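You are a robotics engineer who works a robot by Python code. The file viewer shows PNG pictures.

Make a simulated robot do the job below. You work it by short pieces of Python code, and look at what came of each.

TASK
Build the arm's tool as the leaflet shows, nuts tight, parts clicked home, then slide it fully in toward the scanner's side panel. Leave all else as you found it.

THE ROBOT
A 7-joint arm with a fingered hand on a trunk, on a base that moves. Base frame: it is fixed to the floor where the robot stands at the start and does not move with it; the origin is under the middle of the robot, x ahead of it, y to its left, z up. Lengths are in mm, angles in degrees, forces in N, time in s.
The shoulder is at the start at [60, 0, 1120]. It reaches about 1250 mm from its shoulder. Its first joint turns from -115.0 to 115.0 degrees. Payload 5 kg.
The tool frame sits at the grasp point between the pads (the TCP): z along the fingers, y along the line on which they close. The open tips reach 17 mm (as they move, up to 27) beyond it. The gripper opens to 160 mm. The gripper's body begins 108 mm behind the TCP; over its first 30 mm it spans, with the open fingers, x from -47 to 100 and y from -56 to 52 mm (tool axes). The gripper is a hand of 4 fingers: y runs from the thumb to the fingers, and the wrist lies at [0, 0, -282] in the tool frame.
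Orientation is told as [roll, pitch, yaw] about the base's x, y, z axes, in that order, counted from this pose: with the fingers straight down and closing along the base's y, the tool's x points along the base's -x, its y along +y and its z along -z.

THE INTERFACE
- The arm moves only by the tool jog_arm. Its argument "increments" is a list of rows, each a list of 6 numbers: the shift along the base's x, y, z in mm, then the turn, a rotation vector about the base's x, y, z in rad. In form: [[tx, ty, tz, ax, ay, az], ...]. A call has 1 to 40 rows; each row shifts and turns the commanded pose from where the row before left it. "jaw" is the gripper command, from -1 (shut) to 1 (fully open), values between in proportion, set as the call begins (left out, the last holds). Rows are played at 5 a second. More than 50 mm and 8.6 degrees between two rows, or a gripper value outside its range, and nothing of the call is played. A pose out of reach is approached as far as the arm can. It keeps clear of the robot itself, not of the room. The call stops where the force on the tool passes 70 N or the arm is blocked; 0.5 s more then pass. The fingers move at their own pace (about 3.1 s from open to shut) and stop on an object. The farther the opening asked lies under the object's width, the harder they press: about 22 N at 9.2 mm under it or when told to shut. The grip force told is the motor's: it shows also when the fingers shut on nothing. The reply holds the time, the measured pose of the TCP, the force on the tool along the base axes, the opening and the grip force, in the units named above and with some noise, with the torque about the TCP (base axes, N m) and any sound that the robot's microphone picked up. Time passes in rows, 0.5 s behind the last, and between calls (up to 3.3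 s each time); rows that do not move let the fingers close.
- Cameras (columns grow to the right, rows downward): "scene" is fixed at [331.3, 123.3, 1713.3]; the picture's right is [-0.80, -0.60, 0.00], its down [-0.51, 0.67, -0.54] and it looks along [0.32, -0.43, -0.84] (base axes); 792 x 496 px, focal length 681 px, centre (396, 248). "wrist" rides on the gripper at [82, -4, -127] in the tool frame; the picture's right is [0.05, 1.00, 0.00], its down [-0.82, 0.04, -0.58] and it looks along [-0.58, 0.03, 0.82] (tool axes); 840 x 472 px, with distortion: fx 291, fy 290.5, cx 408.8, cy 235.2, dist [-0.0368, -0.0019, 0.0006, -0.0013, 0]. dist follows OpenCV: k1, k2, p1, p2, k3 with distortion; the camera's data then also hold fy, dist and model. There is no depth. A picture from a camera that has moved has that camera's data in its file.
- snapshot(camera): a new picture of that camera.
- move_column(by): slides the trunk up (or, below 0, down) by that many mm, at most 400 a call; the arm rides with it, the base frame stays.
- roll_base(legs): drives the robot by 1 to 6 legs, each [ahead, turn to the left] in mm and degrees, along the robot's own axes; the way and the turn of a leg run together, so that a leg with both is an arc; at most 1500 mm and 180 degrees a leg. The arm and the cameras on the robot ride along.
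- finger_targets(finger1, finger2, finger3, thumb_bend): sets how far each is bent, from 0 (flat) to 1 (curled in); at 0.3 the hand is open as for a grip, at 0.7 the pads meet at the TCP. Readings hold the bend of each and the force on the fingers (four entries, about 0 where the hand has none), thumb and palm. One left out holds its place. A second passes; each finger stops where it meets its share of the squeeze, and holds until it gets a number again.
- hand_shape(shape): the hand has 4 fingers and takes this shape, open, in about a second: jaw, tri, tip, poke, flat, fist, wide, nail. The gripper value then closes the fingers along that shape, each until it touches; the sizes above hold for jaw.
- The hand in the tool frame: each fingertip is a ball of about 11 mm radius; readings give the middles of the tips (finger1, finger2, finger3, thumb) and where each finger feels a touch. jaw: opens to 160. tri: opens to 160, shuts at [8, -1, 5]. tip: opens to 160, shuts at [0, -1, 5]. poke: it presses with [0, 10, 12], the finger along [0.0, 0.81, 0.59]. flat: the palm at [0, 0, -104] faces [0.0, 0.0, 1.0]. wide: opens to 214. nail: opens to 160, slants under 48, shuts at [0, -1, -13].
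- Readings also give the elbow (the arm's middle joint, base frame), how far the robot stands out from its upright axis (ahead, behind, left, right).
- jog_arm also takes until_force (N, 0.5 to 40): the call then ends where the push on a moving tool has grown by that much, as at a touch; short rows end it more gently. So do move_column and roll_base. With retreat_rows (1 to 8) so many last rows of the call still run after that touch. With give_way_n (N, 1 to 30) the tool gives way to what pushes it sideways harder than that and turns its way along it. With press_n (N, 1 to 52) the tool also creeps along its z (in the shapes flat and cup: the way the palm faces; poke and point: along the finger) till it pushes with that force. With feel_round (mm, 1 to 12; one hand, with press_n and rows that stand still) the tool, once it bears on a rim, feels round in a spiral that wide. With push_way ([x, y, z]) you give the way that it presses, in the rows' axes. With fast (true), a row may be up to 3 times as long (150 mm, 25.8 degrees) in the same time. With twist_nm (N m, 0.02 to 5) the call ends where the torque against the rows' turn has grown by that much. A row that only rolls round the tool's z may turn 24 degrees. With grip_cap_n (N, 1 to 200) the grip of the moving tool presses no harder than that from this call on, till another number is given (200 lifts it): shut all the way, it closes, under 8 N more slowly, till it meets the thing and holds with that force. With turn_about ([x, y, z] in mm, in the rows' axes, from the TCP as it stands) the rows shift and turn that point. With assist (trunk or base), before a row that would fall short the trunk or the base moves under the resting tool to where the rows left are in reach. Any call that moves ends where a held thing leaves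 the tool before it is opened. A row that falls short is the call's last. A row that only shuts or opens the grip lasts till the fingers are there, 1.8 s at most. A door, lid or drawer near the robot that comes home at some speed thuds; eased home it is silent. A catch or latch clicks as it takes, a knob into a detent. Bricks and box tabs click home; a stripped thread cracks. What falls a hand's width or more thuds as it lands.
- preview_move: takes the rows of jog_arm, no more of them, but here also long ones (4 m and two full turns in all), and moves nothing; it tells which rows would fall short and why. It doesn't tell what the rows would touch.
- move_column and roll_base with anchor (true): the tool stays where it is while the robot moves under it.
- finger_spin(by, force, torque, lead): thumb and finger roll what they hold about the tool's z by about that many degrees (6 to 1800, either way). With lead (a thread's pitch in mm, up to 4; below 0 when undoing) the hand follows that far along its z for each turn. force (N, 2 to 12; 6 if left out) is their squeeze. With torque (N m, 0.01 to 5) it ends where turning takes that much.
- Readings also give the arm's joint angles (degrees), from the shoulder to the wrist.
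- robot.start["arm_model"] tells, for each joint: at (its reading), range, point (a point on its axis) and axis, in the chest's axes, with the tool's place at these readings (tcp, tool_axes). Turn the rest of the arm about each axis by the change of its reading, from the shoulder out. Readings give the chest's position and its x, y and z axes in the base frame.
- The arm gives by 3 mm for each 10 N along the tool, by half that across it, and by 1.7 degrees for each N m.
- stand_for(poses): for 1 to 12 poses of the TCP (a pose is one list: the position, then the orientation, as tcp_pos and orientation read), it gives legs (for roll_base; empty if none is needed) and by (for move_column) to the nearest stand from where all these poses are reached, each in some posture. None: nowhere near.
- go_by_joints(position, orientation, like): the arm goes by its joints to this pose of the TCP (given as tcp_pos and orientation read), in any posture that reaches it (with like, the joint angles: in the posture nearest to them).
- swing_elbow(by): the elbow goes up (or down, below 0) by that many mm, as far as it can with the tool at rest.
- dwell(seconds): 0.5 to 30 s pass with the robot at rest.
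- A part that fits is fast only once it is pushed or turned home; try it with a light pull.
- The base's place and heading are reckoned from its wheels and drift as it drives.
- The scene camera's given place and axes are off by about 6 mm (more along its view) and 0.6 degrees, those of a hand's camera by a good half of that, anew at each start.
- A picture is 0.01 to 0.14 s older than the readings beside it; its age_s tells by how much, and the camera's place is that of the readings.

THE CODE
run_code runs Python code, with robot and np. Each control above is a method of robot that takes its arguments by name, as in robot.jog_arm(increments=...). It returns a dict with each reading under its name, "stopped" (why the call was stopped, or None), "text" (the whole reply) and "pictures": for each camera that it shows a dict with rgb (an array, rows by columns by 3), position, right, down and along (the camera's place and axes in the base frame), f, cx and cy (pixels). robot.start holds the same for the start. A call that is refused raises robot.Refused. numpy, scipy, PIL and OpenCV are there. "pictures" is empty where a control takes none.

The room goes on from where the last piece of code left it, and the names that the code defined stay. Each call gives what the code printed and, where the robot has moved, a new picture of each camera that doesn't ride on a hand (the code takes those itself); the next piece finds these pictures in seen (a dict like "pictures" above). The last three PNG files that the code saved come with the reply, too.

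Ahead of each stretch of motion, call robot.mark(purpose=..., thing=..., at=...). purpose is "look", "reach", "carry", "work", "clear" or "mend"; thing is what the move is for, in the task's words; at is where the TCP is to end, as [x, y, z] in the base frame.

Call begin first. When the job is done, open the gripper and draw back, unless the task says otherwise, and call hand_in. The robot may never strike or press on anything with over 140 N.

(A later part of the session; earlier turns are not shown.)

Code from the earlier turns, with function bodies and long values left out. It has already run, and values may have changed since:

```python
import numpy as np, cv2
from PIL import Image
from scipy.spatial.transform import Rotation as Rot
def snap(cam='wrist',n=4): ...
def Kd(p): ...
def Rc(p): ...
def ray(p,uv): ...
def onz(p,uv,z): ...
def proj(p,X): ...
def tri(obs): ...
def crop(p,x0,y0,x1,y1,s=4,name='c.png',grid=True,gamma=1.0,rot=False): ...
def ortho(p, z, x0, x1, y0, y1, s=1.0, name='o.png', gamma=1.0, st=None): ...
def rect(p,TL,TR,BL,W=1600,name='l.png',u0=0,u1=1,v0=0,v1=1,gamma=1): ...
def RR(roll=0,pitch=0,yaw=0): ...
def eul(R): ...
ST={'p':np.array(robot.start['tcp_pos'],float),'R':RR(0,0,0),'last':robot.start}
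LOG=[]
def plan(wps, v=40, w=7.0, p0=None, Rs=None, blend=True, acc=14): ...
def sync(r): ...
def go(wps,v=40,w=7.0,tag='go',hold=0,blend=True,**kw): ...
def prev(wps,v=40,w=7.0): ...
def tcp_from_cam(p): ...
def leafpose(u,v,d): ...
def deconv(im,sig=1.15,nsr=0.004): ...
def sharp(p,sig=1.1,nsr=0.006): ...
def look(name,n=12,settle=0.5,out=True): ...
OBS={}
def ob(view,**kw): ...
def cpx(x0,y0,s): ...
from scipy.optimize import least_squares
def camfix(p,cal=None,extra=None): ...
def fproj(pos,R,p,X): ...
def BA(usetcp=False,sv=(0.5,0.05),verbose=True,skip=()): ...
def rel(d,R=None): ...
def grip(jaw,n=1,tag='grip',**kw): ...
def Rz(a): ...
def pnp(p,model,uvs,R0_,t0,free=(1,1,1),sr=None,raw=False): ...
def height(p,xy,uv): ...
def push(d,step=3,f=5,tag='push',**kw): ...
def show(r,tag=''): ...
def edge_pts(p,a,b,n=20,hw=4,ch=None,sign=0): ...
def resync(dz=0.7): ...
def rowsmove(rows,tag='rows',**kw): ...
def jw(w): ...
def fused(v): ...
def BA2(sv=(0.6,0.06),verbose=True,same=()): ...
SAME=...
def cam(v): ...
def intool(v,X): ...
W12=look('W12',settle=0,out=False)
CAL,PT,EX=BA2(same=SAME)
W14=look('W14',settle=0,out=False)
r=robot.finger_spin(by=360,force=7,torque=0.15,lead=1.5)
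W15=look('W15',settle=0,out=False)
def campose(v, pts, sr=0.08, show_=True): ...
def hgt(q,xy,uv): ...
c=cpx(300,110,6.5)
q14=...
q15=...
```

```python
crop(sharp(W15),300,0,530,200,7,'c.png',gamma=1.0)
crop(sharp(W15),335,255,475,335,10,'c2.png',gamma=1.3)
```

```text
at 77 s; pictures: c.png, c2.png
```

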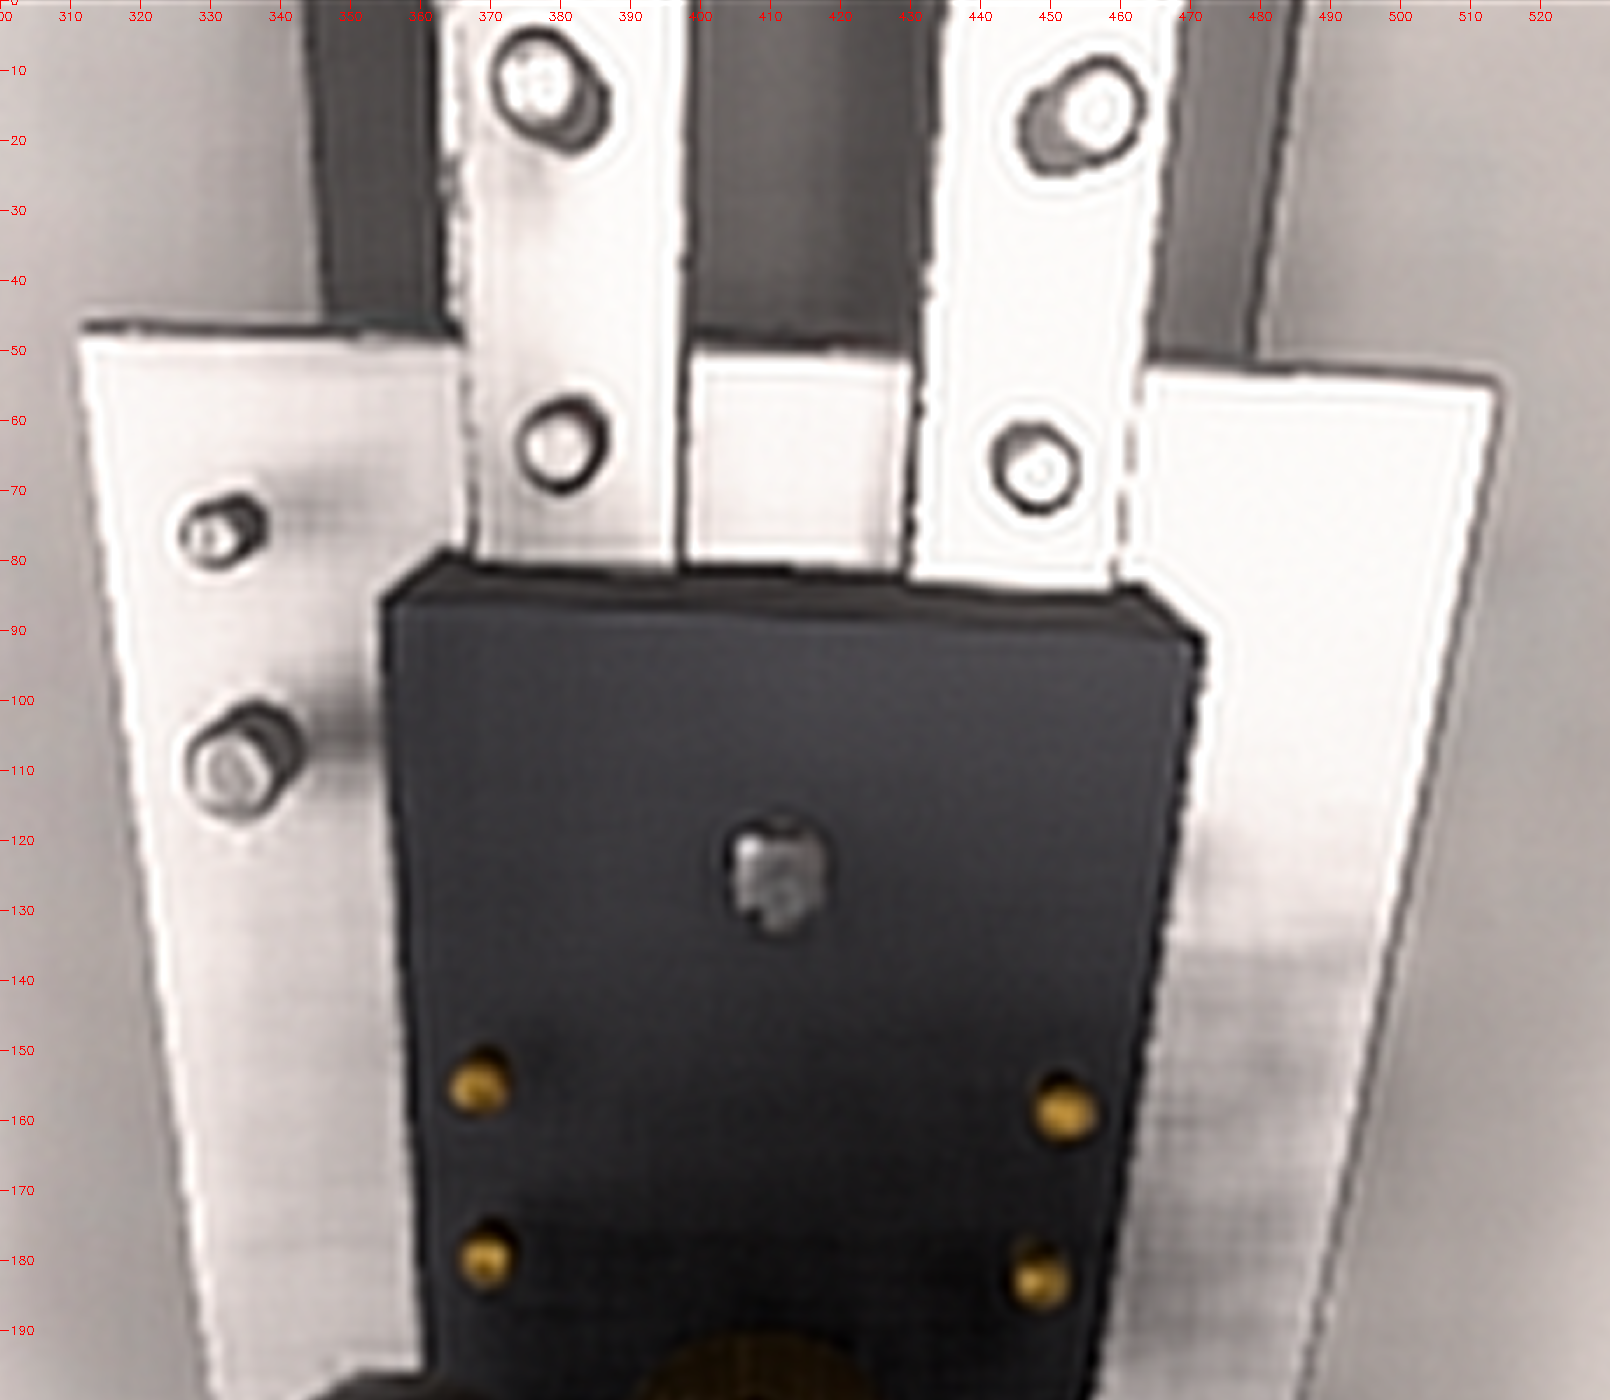

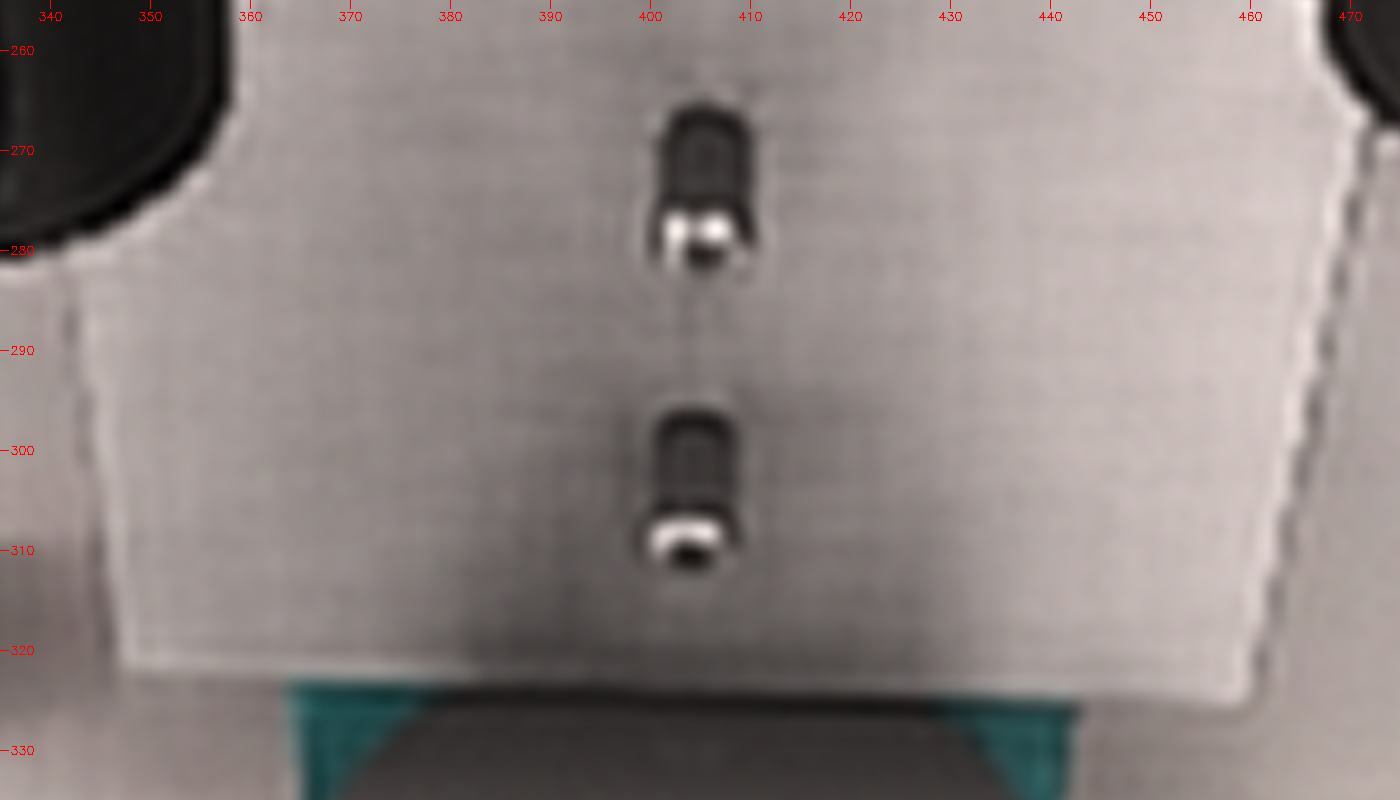

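```python
c=cpx(300,0,7)
ob('W15',cFR=c(78,335),cNR=c(1500,389),pAt=c(232,772),pBt=c(213,536),pA=c(259,746),pB=c(238,523),AjR=c(537,76),AjL=c(1100,109),AjR0=c(557,447),AjL0=c(1039,472),AjRb=c(569,110),AjLb=c(1055,134),
   Ast1=c(778,889),AsR2=c(480,1087),AsL2=c(1065,1113),AsR1=c(486,1260),AsL1=c(1041,1281),AcFR=c(380,600),AcFL=c(1206,636))
c=cpx(335,255,10)
ob('W15',cNL=c(1252,707),cFL=c(113,672),dow1t=c(702,247),dow2t=c(688,548),dow1b=c(707,140),dow2b=c(695,438),tip=(21.3,129.5),f2a=(158.7,274),f2b=(177.3,277.5))
ob('W13',cFL=cpx(170,60,8)(143,105))
c=cpx(290,90,5.5); ob('W8',AcFR=c(878,1049))
ob('W13',AcFR=cpx(300,90,6.5)(1373,352))
c=cpx(300,110,6.5)
ob('W14',AsR1=c(929,426),AsR2=c(1098,431),ApR=c(623,436),AbR=c(561,195),pAt=c(1282,93),pBt=c(1470,100),AjR0=c(1532,470),AjL0=c(1430,773),AsL1=c(871,857),ApL=c(608,856),AcFR=c(1483,362))
OBS['cNR'].pop('W0');OBS['bcRR'].pop('W1')
CAL,PT,EX=BA2(same=SAME)
for k in PT:
    if k[0] in 'Acsdp' and not k.startswith('po'): print(k,PT[k],end='; ')
def camx(v):
    q=camfix(fused(v),extra=EX[v]); return q
print()
print(hgt(camx('W14'),PT['Ast2'],c(695,731)),hgt(camx('W15'),PT['Ast2'],(408.0,220.9)))
print(hgt(camx('W14'),PT['Ast2']+11.2*np.array([1,0.08,0]),c(695,513)),hgt(camx('W15'),PT['Ast2']+11.2*np.array([0.06,-1,0]),(409.0,190.0)))
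```

```text
cost 190.60682858717814 w [ 1.76 -2.97 -0.82 -0.31 -0.2  -0.16] +- [0.22 0.45 0.65 0.04 0.04 0.04] 
 s [ 7.94 -2.57  5.69 -0.04  0.09  0.07] tips [-0.75  0.1   2.24  0.01]
S0 rms 0.38  [('cNL', 1.1), ('AsL2', 0.9)]
W0 rms 0.23 (array([ 0.22,  0.18, -0.27]), array([0.01, 0.  , 0.03])) []
W1 rms 0.37 (array([ 0.13, -0.07,  0.87]), array([ 0.04, -0.06,  0.01])) [('cNR', 1.2)]
W10 rms 0.36 (array([ 0.17, -0.1 , -0.28]), array([-0.05,  0.02, -0.09])) [('cNR', 0.9)]
W11 rms 0.22 (array([-0.01,  0.13,  0.15]), array([0.02, 0.01, 0.  ])) []
W13 rms 0.43 (array([ 0.29, -0.3 , -0.28]), array([ 0.01, -0.03,  0.07])) [('AcFR', 1.1)]
W14 rms 0.31 (array([ 0.  , -0.37, -0.29]), array([ 0.01, -0.  ,  0.05])) []
W15 rms 0.48 (array([0.11, 0.19, 0.19]), array([-0.04,  0.03, -0.12])) [('dow2b', 0.9), ('AjL', 1.1)]
W2 rms 0.28 (array([-0.3 , -0.31,  0.13]), array([ 0.  , -0.05,  0.03])) []
W3 rms 0.31 (array([ 0.05,  0.11, -0.3 ]), array([0.  , 0.1 , 0.02])) [('bcRL', 0.9)]
W4 rms 0.18 (array([-0.33, -0.46,  0.67]), array([-0.06,  0.04, -0.01])) []
W5 rms 0.16 (array([0.16, 0.9 , 0.22]), array([ 0.01, -0.04,  0.02])) []
W6 rms 0.19 (array([-0.36, -0.27,  0.1 ]), array([ 0.  , -0.03,  0.  ])) []
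W8 rms 0.36 (array([-0.26,  0.79, -0.97]), array([ 0.02, -0.01, -0.07])) [('AjL', 0.9)]
cNR [ 504.59 -511.78  872.79]; cFR [ 614.59 -502.74  872.52]; cNL [ 485.92 -285.16  872.56]; stud1b [ 556.58 -476.65  872.99]; stud2b [ 552.83 -428.79  872.94]; dow1b [ 546.56 -351.89  873.06]; dow2b [ 543.67 -315.74  873.14]; pA [ 600.56 -474.18  873.2 ]; pB [ 602.03 -490.99  873.4 ]; screw1 [ 570.22 -642.45  829.48]; screw2 [ 564.34 -572.68  829.57]; cap1 [779.19 -27.44 832.62]; AsL1 [ 532.21 -448.28  907.47]; AsL2 [ 533.32 -462.12  907.45]; AsR1 [ 576.09 -444.82  907.06]; AsR2 [ 577.29 -458.87  907.03]; AbL [ 522.94 -416.76  872.87]; AbR [ 579.79 -412.03  873.09]; Ast2 [ 552.97 -428.59  910.61]; AjL [ 543.72 -523.41  908.09]; AjR [ 576.62 -521.15  907.54]; dow2t [ 543.78 -316.03  884.98]; dow1t [ 546.68 -351.79  884.82]; pAt [ 600.76 -473.75  882.8 ]; pBt [ 602.22 -490.67  881.52]; Ast1 [ 556.69 -476.52  910.56]; AjRb [ 576.45 -520.64  887.47]; AjLb [ 543.8  -523.08  888.36]; AjR0 [ 575.13 -501.07  896.95]; AjL0 [ 542.36 -503.45  897.25]; ApR [ 572.94 -420.08  910.07]; ApL [ 531.14 -423.35  910.76]; AcFR [ 586.24 -490.67  901.82]; cFL [ 596.66 -276.84  873.05]; 
(np.float64(921.4991289651535), np.float64(0.1247677546787771)) (np.float64(919.7301095483513), np.float64(0.08690081868221748))
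(np.float64(904.3524142421145), np.float64(0.6094287132776162)) (np.float64(904.0275613992667), np.float64(0.1234838247116774))
at 77 s; pictures: none, as the robot has not moved
```

```python
sync(ST['last'])
ST['p']=np.array([553.0,-430.8,927.4])
robot.mark(purpose='mend',thing='regrip the rear nut clear of the hose pins',at=[553,-428.6,922])
r=go([((553,-429.5,935),RR(0,0.3,100)),((553,-428.6,935),RR(0,0,160)),((553,-428.6,930),RR(0,0,184.6)),((553,-428.6,922.5),None)],v=10,w=8,jaw=jw(30))
W16=look('W16',out=False)
crop(sharp(W16),300,110,540,290,6.5,'c.png',gamma=0.8)
```

```text
go t 79.9 pos [552.5, -429.2, 923.6] ori [0.0, -0.1, -175.3] F [0.1, 0.1, -0.2] T [0.04, 0.02, -0.02] w 30.8 g 0.0
   err [-0.5 -0.6  1.1] q [23.7, 35.0, -22.7, 104.3, 18.5, 44.3, 29.2]
W16 tcp [552.7, -428.9, 923.7] [0.0, -0.1, -175.4] camtcp [ 551.66 -430.2   922.63] [   0.13    0.09 -175.56] w 30.8 F [0.3, 0.2, -0.4]
at 80 s; pictures: scene, c.png
```

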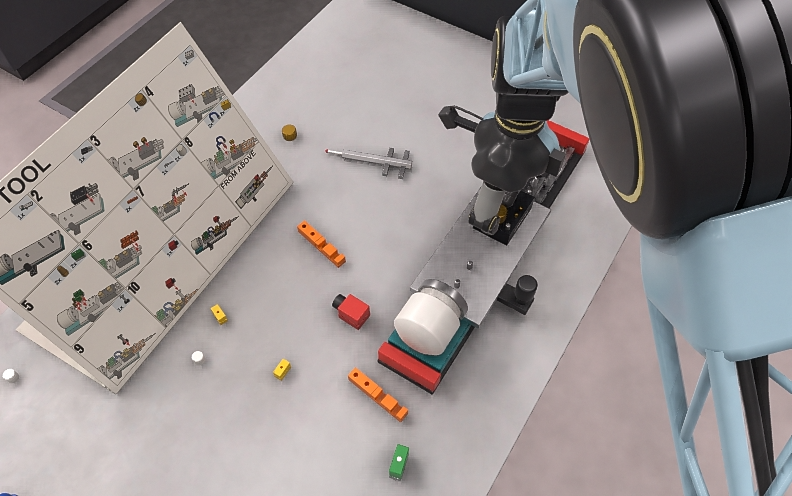

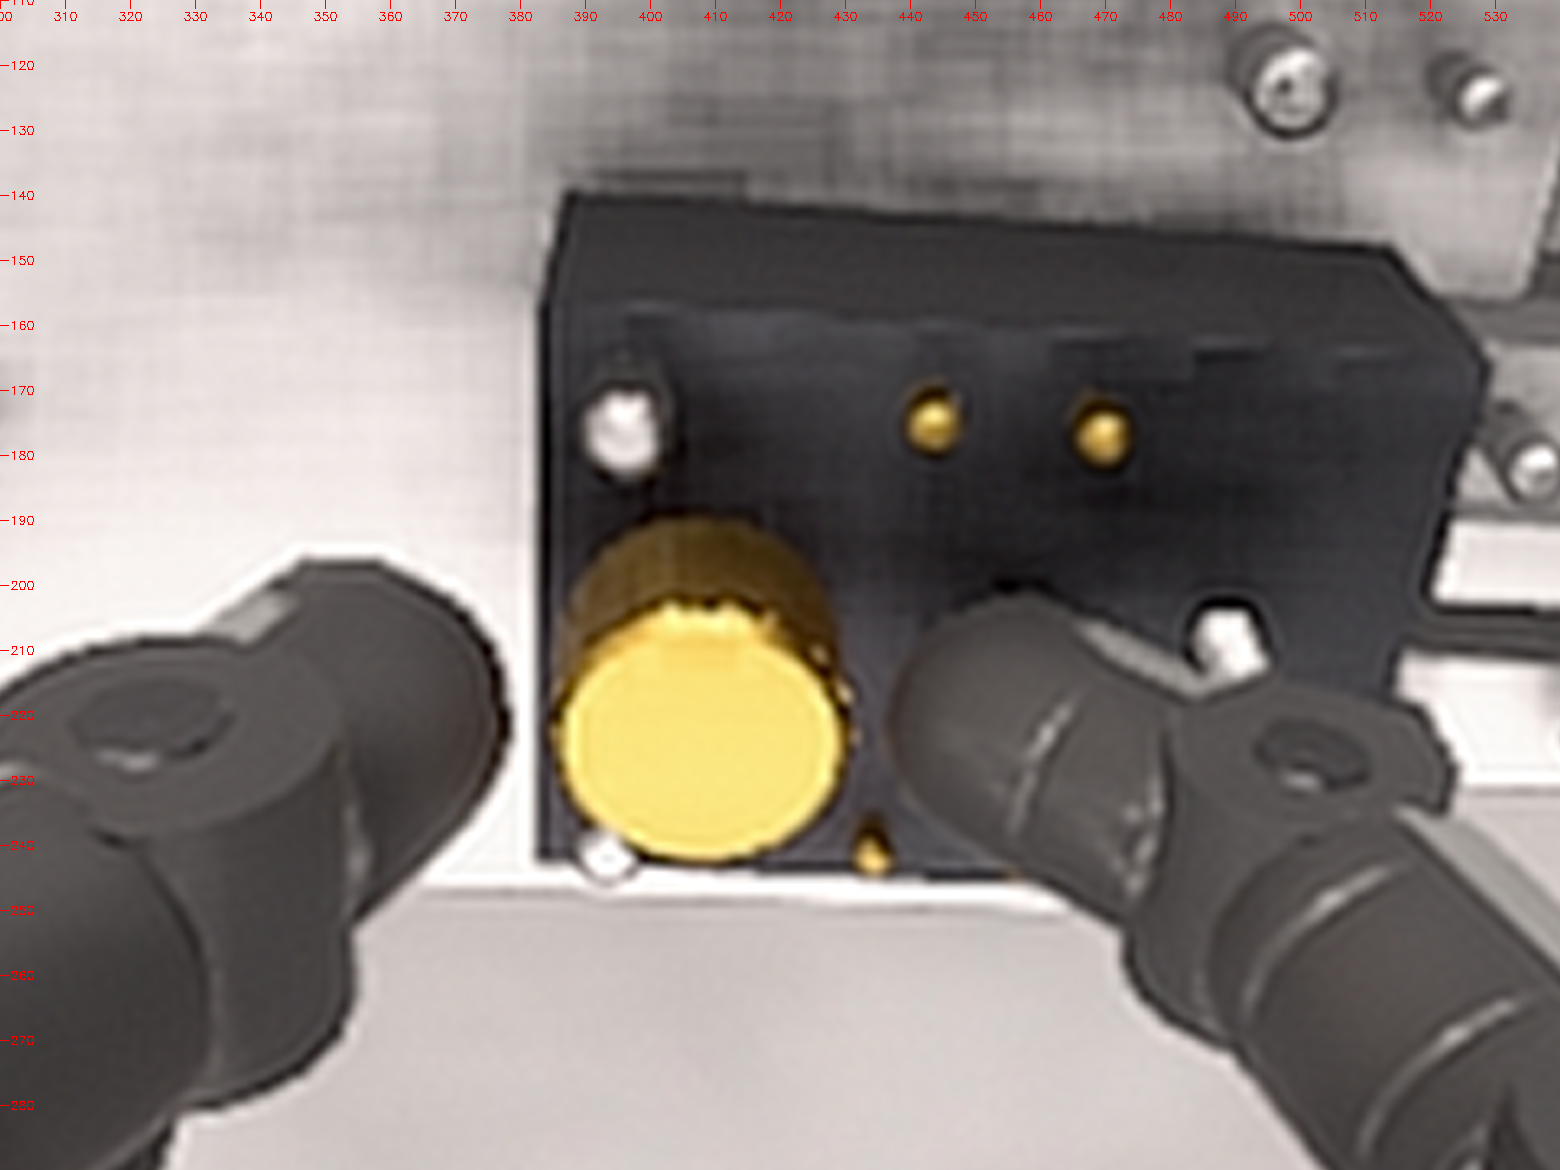

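```python
robot.mark(purpose='work',thing='screw the rear nut tight',at=[552.7,-428.6,921])
r=go([rel([0,0,-1.0])],v=2)
r=robot.finger_spin(by=300,force=10,lead=1.0);show(r,'spin');print(r['fingertips'])
W17=look('W17',settle=0,out=False)
crop(sharp(W17),300,110,540,290,6.5,'c.png',gamma=0.8)
```

```text
go t 80.9 pos [552.3, -428.4, 922.8] ori [0.0, 0.0, -175.5] F [-0.3, -0.3, 0.3] T [-0.02, -0.02, 0.01] w 30.8 g 0.1
   err [-0.7  0.2  1.3] q [23.7, 35.1, -22.7, 104.3, 18.6, 44.2, 29.3]
spin t 127.8 pos [552.9, -425.9, 926.1] ori [-1.9, -0.1, 114.6] F [-0.2, 0.0, -0.5] T [0.0, -0.04, -0.01] w 31.1 g 0.1
   >> mean force: [-0.04, -0.71, 0.07] | fingers rolled: 216.0 | strokes: 6 | stopped: it turns too hard, or the strokes slip, at about 0.25 N m
[[29.8, 123.2, -12.7], [0.0, 26.2, 6.0], [-30.2, 123.8, -15.5], [0.4, -27.9, 3.9]]
W17 tcp [552.9, -425.9, 926.1] [-1.9, -0.1, 114.6] camtcp [ 551.72 -427.02  925.84] [ -1.92  -0.05 114.52] w 31.1 F [-0.2, 0.0, -0.5]
at 128 s; pictures: scene, c.png
```

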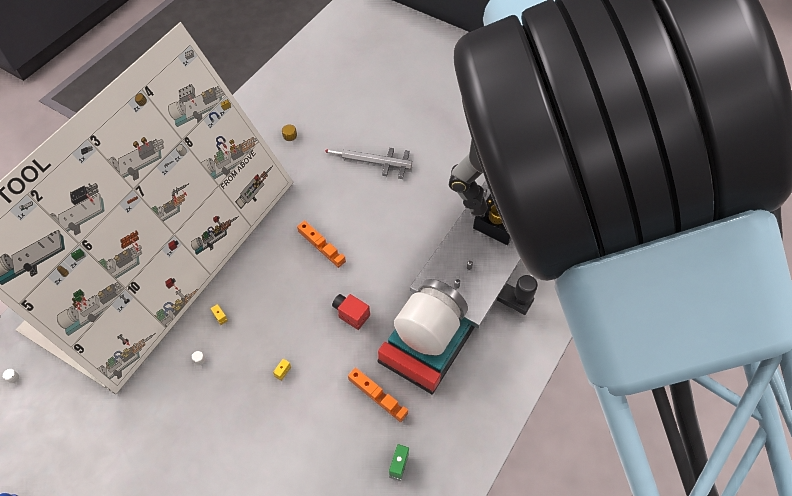

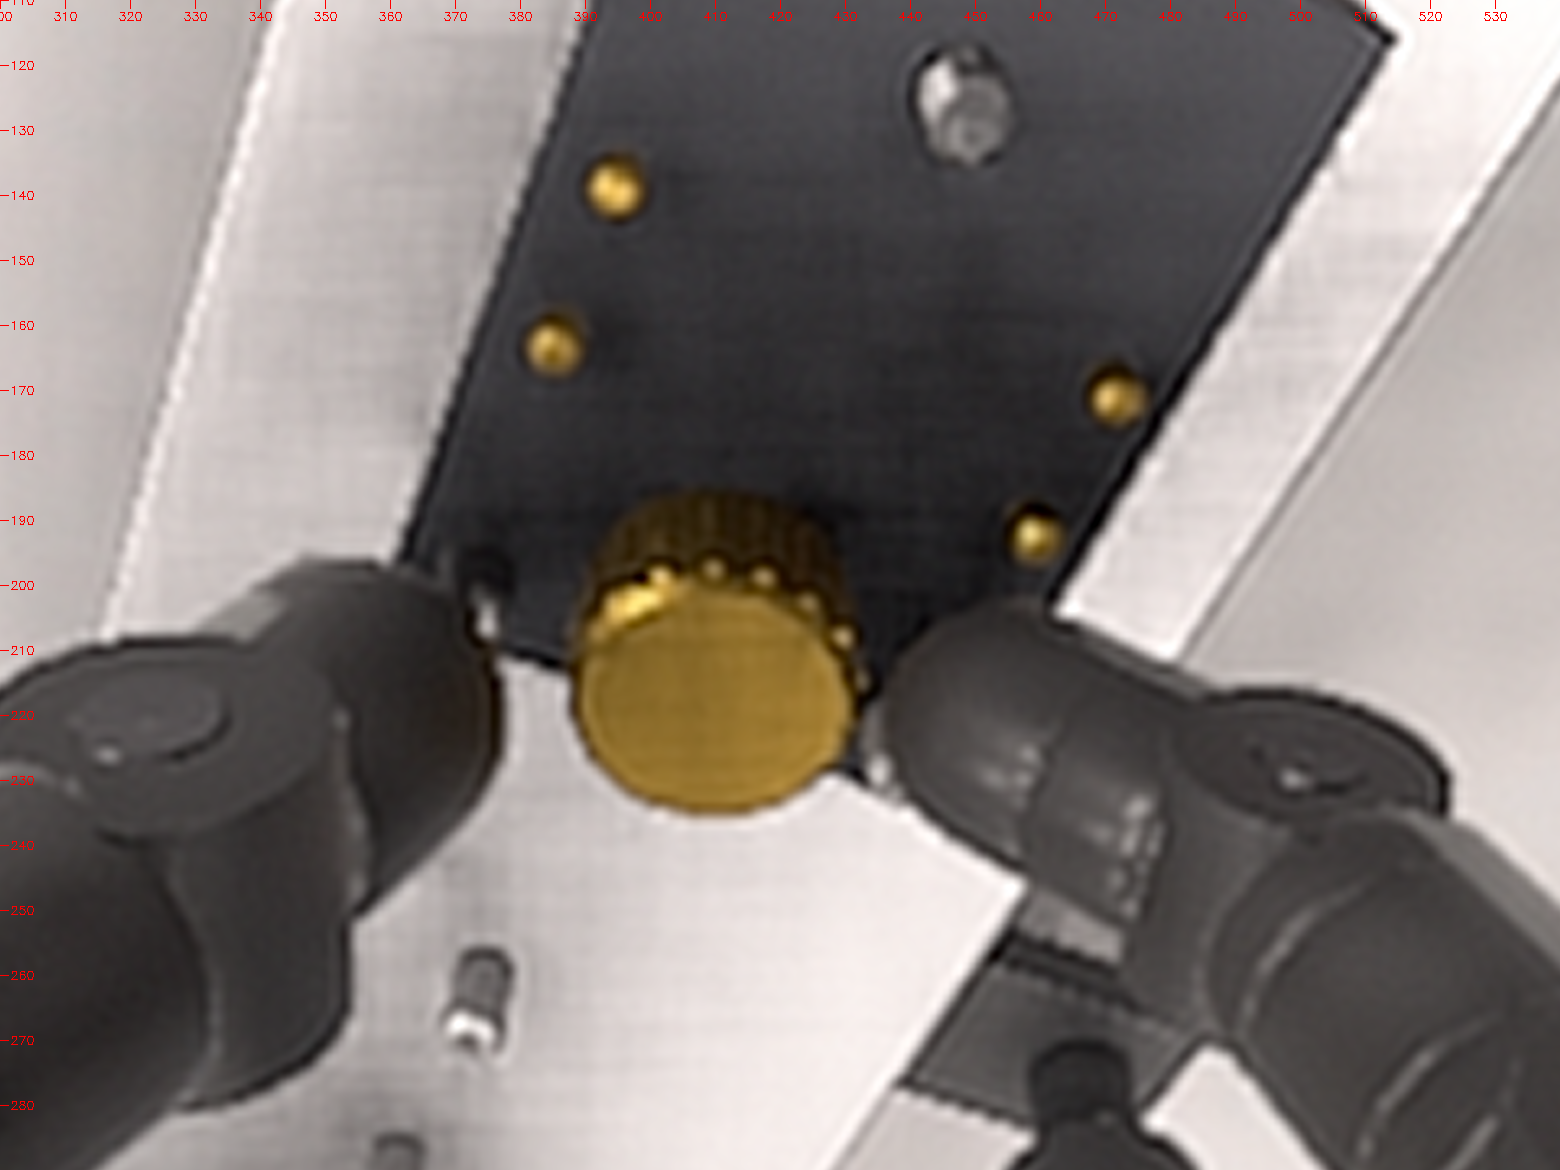

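```python
c=cpx(300,110,6.5)
q17=campose('W17',[(PT['AsR1'],c(553,349)),(PT['AsR2'],c(617,189)),(PT['AsL1'],c(1037,538)),(PT['AsL2'],c(1117,399)),(PT['dow1t'],c(472,1035)),(PT['dow1b'],c(487,973)),(PT['Ast1'],c(969,126)),(PT['AcFL'] if 'AcFL' in PT else np.array([529.2,-495.1,901.8]),c(1399,40))])
q16=campose('W16',[(PT['AsR1'],c(933,423)),(PT['AsR2'],c(1104,435)),(PT['ApR'],c(625,433)),(PT['AbR'],c(565,189)),(PT['pAt'],c(1291,91)),(PT['pBt'],c(1483,98)),(PT['AjR0'],c(1537,468)),(PT['AsL1'],c(873,860)),(PT['ApL'],c(608,857)),(PT['AcFR'],c(1492,368))])
def cyl_pts(cx,r,z,n=72):
    a=np.linspace(0,2*np.pi,n,endpoint=False); return np.stack([cx[0]+r*np.cos(a),cx[1]+r*np.sin(a),np.full(n,z)],1)
def overlay(p,q,box,s,polys,name='c.png',gamma=0.8,sh=True):
    out=crop(sharp(p) if sh else p,*box,s,None,gamma=gamma)
    for P,col in polys:
        uv=(proj(q,P)-np.array(box[:2]))*s
        if len(uv)==1: cv2.drawMarker(out,tuple(np.int32(np.round(uv[0]))),col,cv2.MARKER_CROSS,12,1)
        else: cv2.polylines(out,[np.int32(np.round(uv*16))],True,col,1,cv2.LINE_AA,4)
    Image.fromarray(out).save(name)
S2=PT['Ast2']
for p,q,nm in[(W17,q17,'c.png'),(W16,q16,'c2.png')]:
    overlay(p,q,(370,170,450,255),12,[(cyl_pts(S2,11.3,921.4),(255,0,0)),(cyl_pts(S2,11.3,905.8),(255,0,0)),(cyl_pts(S2,11.3,917.4),(0,255,0)),(cyl_pts(S2,11.3,901.8),(0,255,0))],nm,0.6)
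n0=onz(cam('W12'),(407.2,222.3),836.2)
overlay(W12,cam('W12'),(370,170,450,255),12,[(cyl_pts(n0,11.3,836.2),(255,0,0)),(cyl_pts(n0,11.3,820.6),(255,0,0))],'c3.png',0.8)
```

```text
campose W17 [ 0.05 -0.23 -0.27 -0.02  0.04 -0.15] T [ 552.54 -426.59  925.9 ] res [0.7 0.7 1.  1.1 0.1 0.2 0.8 0.9]
 campose W16 [ 0.02  0.63 -0.38  0.06  0.02  0.22] T [ 552.25 -429.04  923.3 ] res [0.2 0.3 0.5 0.8 0.3 0.5 0.5 0.5 0.3 1.4]
at 128 s; pictures: c.png, c2.png, c3.png
```

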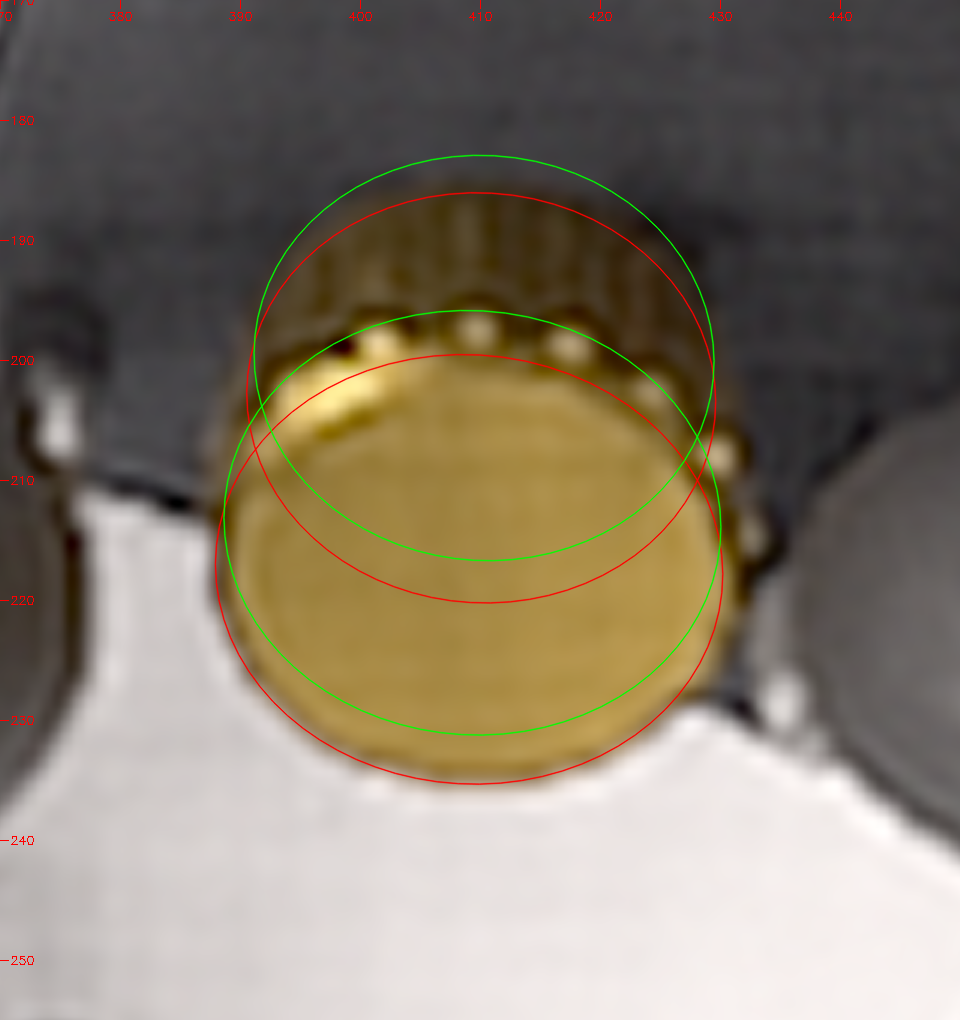

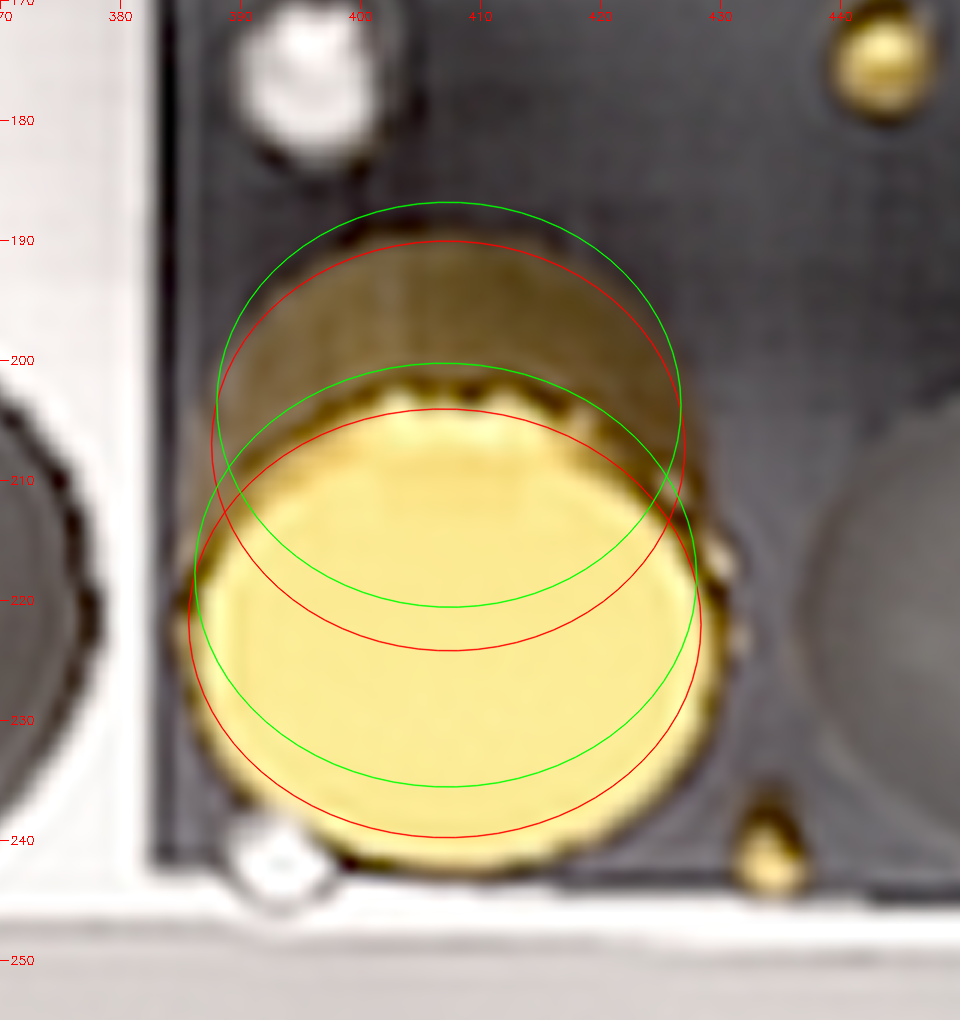

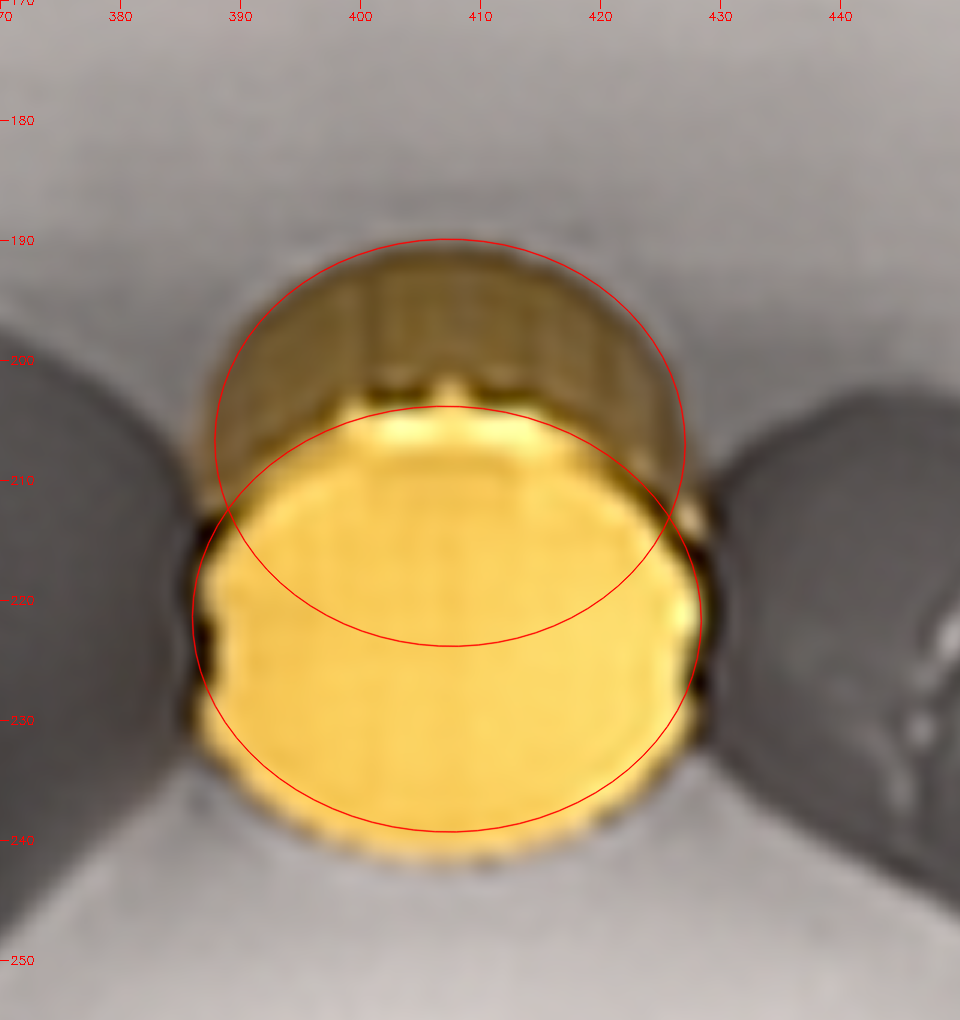

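```python
sync(ST['last'])
robot.mark(purpose='mend',thing='regrip the rear nut clear of the hose pins',at=[553,-428.6,922])
r=go([((553,-427.5,933),RR(-0.8,0,121)),((553,-428.6,933),RR(0,0,175)),((553,-428.6,929),RR(0,0,210.6)),((553,-428.6,922.3),None)],v=10,w=8)
W18=look('W18',out=False)
crop(sharp(W18),300,110,540,290,6.5,'c.png',gamma=0.8)
```

```text
go t 130.9 pos [553.1, -428.1, 923.0] ori [0.2, -0.2, -149.3] F [-0.5, 0.2, 0.1] T [0.03, 0.02, 0.01] w 31.1 g 0.0
   err [0.1 0.5 0.7] q [29.0, 34.0, -15.6, 104.3, 12.4, 43.2, 8.0]
W18 tcp [553.1, -428.1, 923.1] [0.2, -0.1, -149.3] camtcp [ 552.77 -429.55  921.83] [   0.24    0.03 -149.33] w 31.1 F [-0.9, -0.6, -0.5]
at 131 s; pictures: scene, c.png
```

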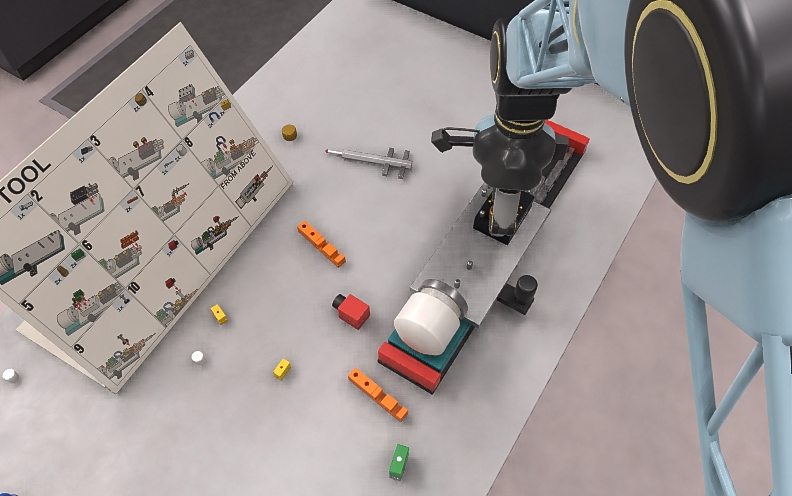

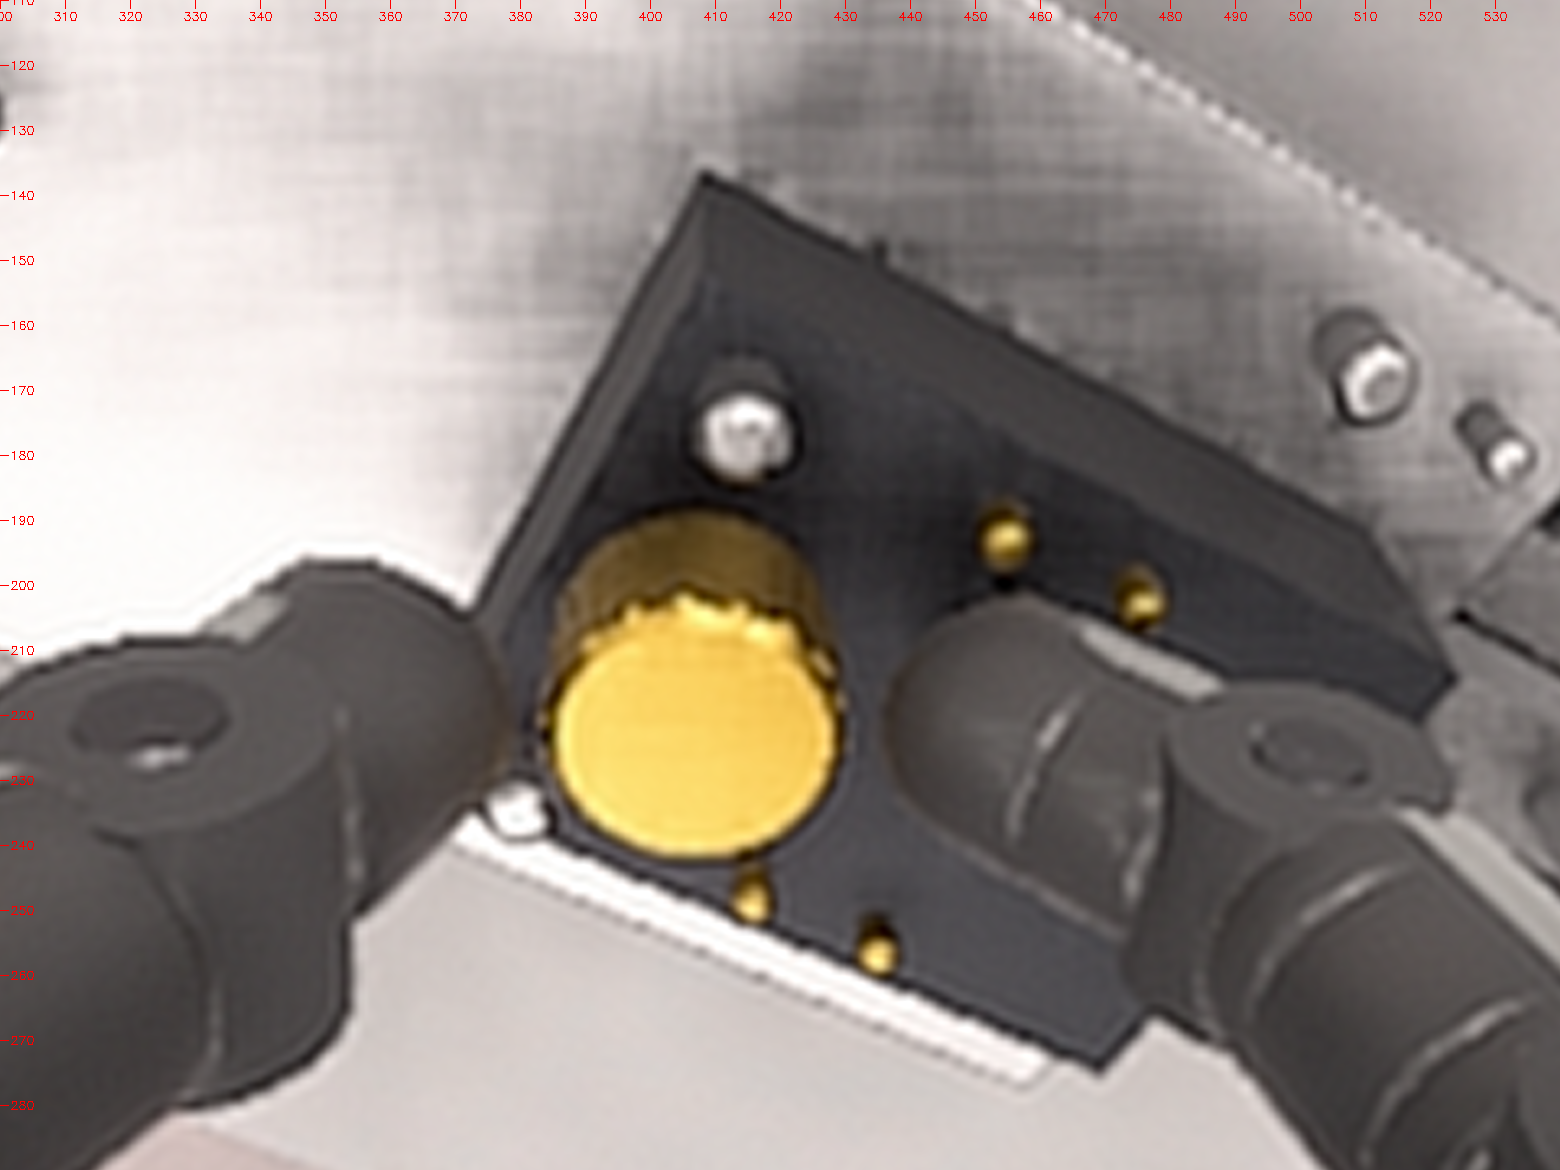

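```python
robot.mark(purpose='work',thing='screw the rear nut tight',at=[553,-428.6,921])
def turnrows(deg,n): return [[0.,0.,0.,0.,0.,float(np.radians(deg/n))]]*n
Z=[0.]*6
def stroke(deg=52,cap=15,tw=0.2,dz=0.0,n=4,**kw):
    rows=[Z]+[[0.,0.,dz/n,0.,0.,float(-np.radians(deg/n))]]*n
    r=robot.jog_arm(increments=rows,jaw=-1,grip_cap_n=cap,twist_nm=tw,**kw); show(r,'turn')
    if r['stopped']:
        y=r['orientation'][2]; ST['R']=RR(0,0,y)
    else:
        ST['R']=Rz(-deg)@ST['R']; ST['p']=ST['p']+[0,0,dz]
    return r
def back(yaw,w=28,dz=0.,n=3):
    d=(yaw-eul(ST['R'])[2]+180)%360-180
    n=max(1,int(np.ceil(abs(d)/19)))
    r=robot.jog_arm(increments=[Z]+[[0.,0.,dz/n,0.,0.,float(np.radians(d/n))]]*n,jaw=jw(w)); show(r,'back')
    ST['R']=Rz(d)@ST['R']; ST['p']=ST['p']+[0,0,dz]
    return r
r=stroke()
print(r['finger forces'])
W19=look('W19',settle=0,out=False)
crop(sharp(W19),300,110,540,290,6.5,'c.png',gamma=0.8)
```

```text
turn t 133.6 pos [552.8, -427.7, 922.5] ori [-0.3, 0.0, 158.7] F [-0.3, 2.3, 0.5] T [-0.04, 0.0, 0.02] w 20.7 g 14.9
   >> touch: [[28.2, 93.1, 13.1], [0.2, 11.4, 5.7], -, [0.6, -12.2, 3.9]]
[0.3, 12.5, 0.1, 0.0, 13.8, 0.0]
W19 tcp [552.8, -427.7, 922.5] [-0.3, 0.0, 158.7] camtcp [ 553.12 -429.35  922.24] [ -0.17   0.14 158.47] w 20.7 F [-0.3, 2.3, 0.5]
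at 134 s; pictures: scene, c.png
```

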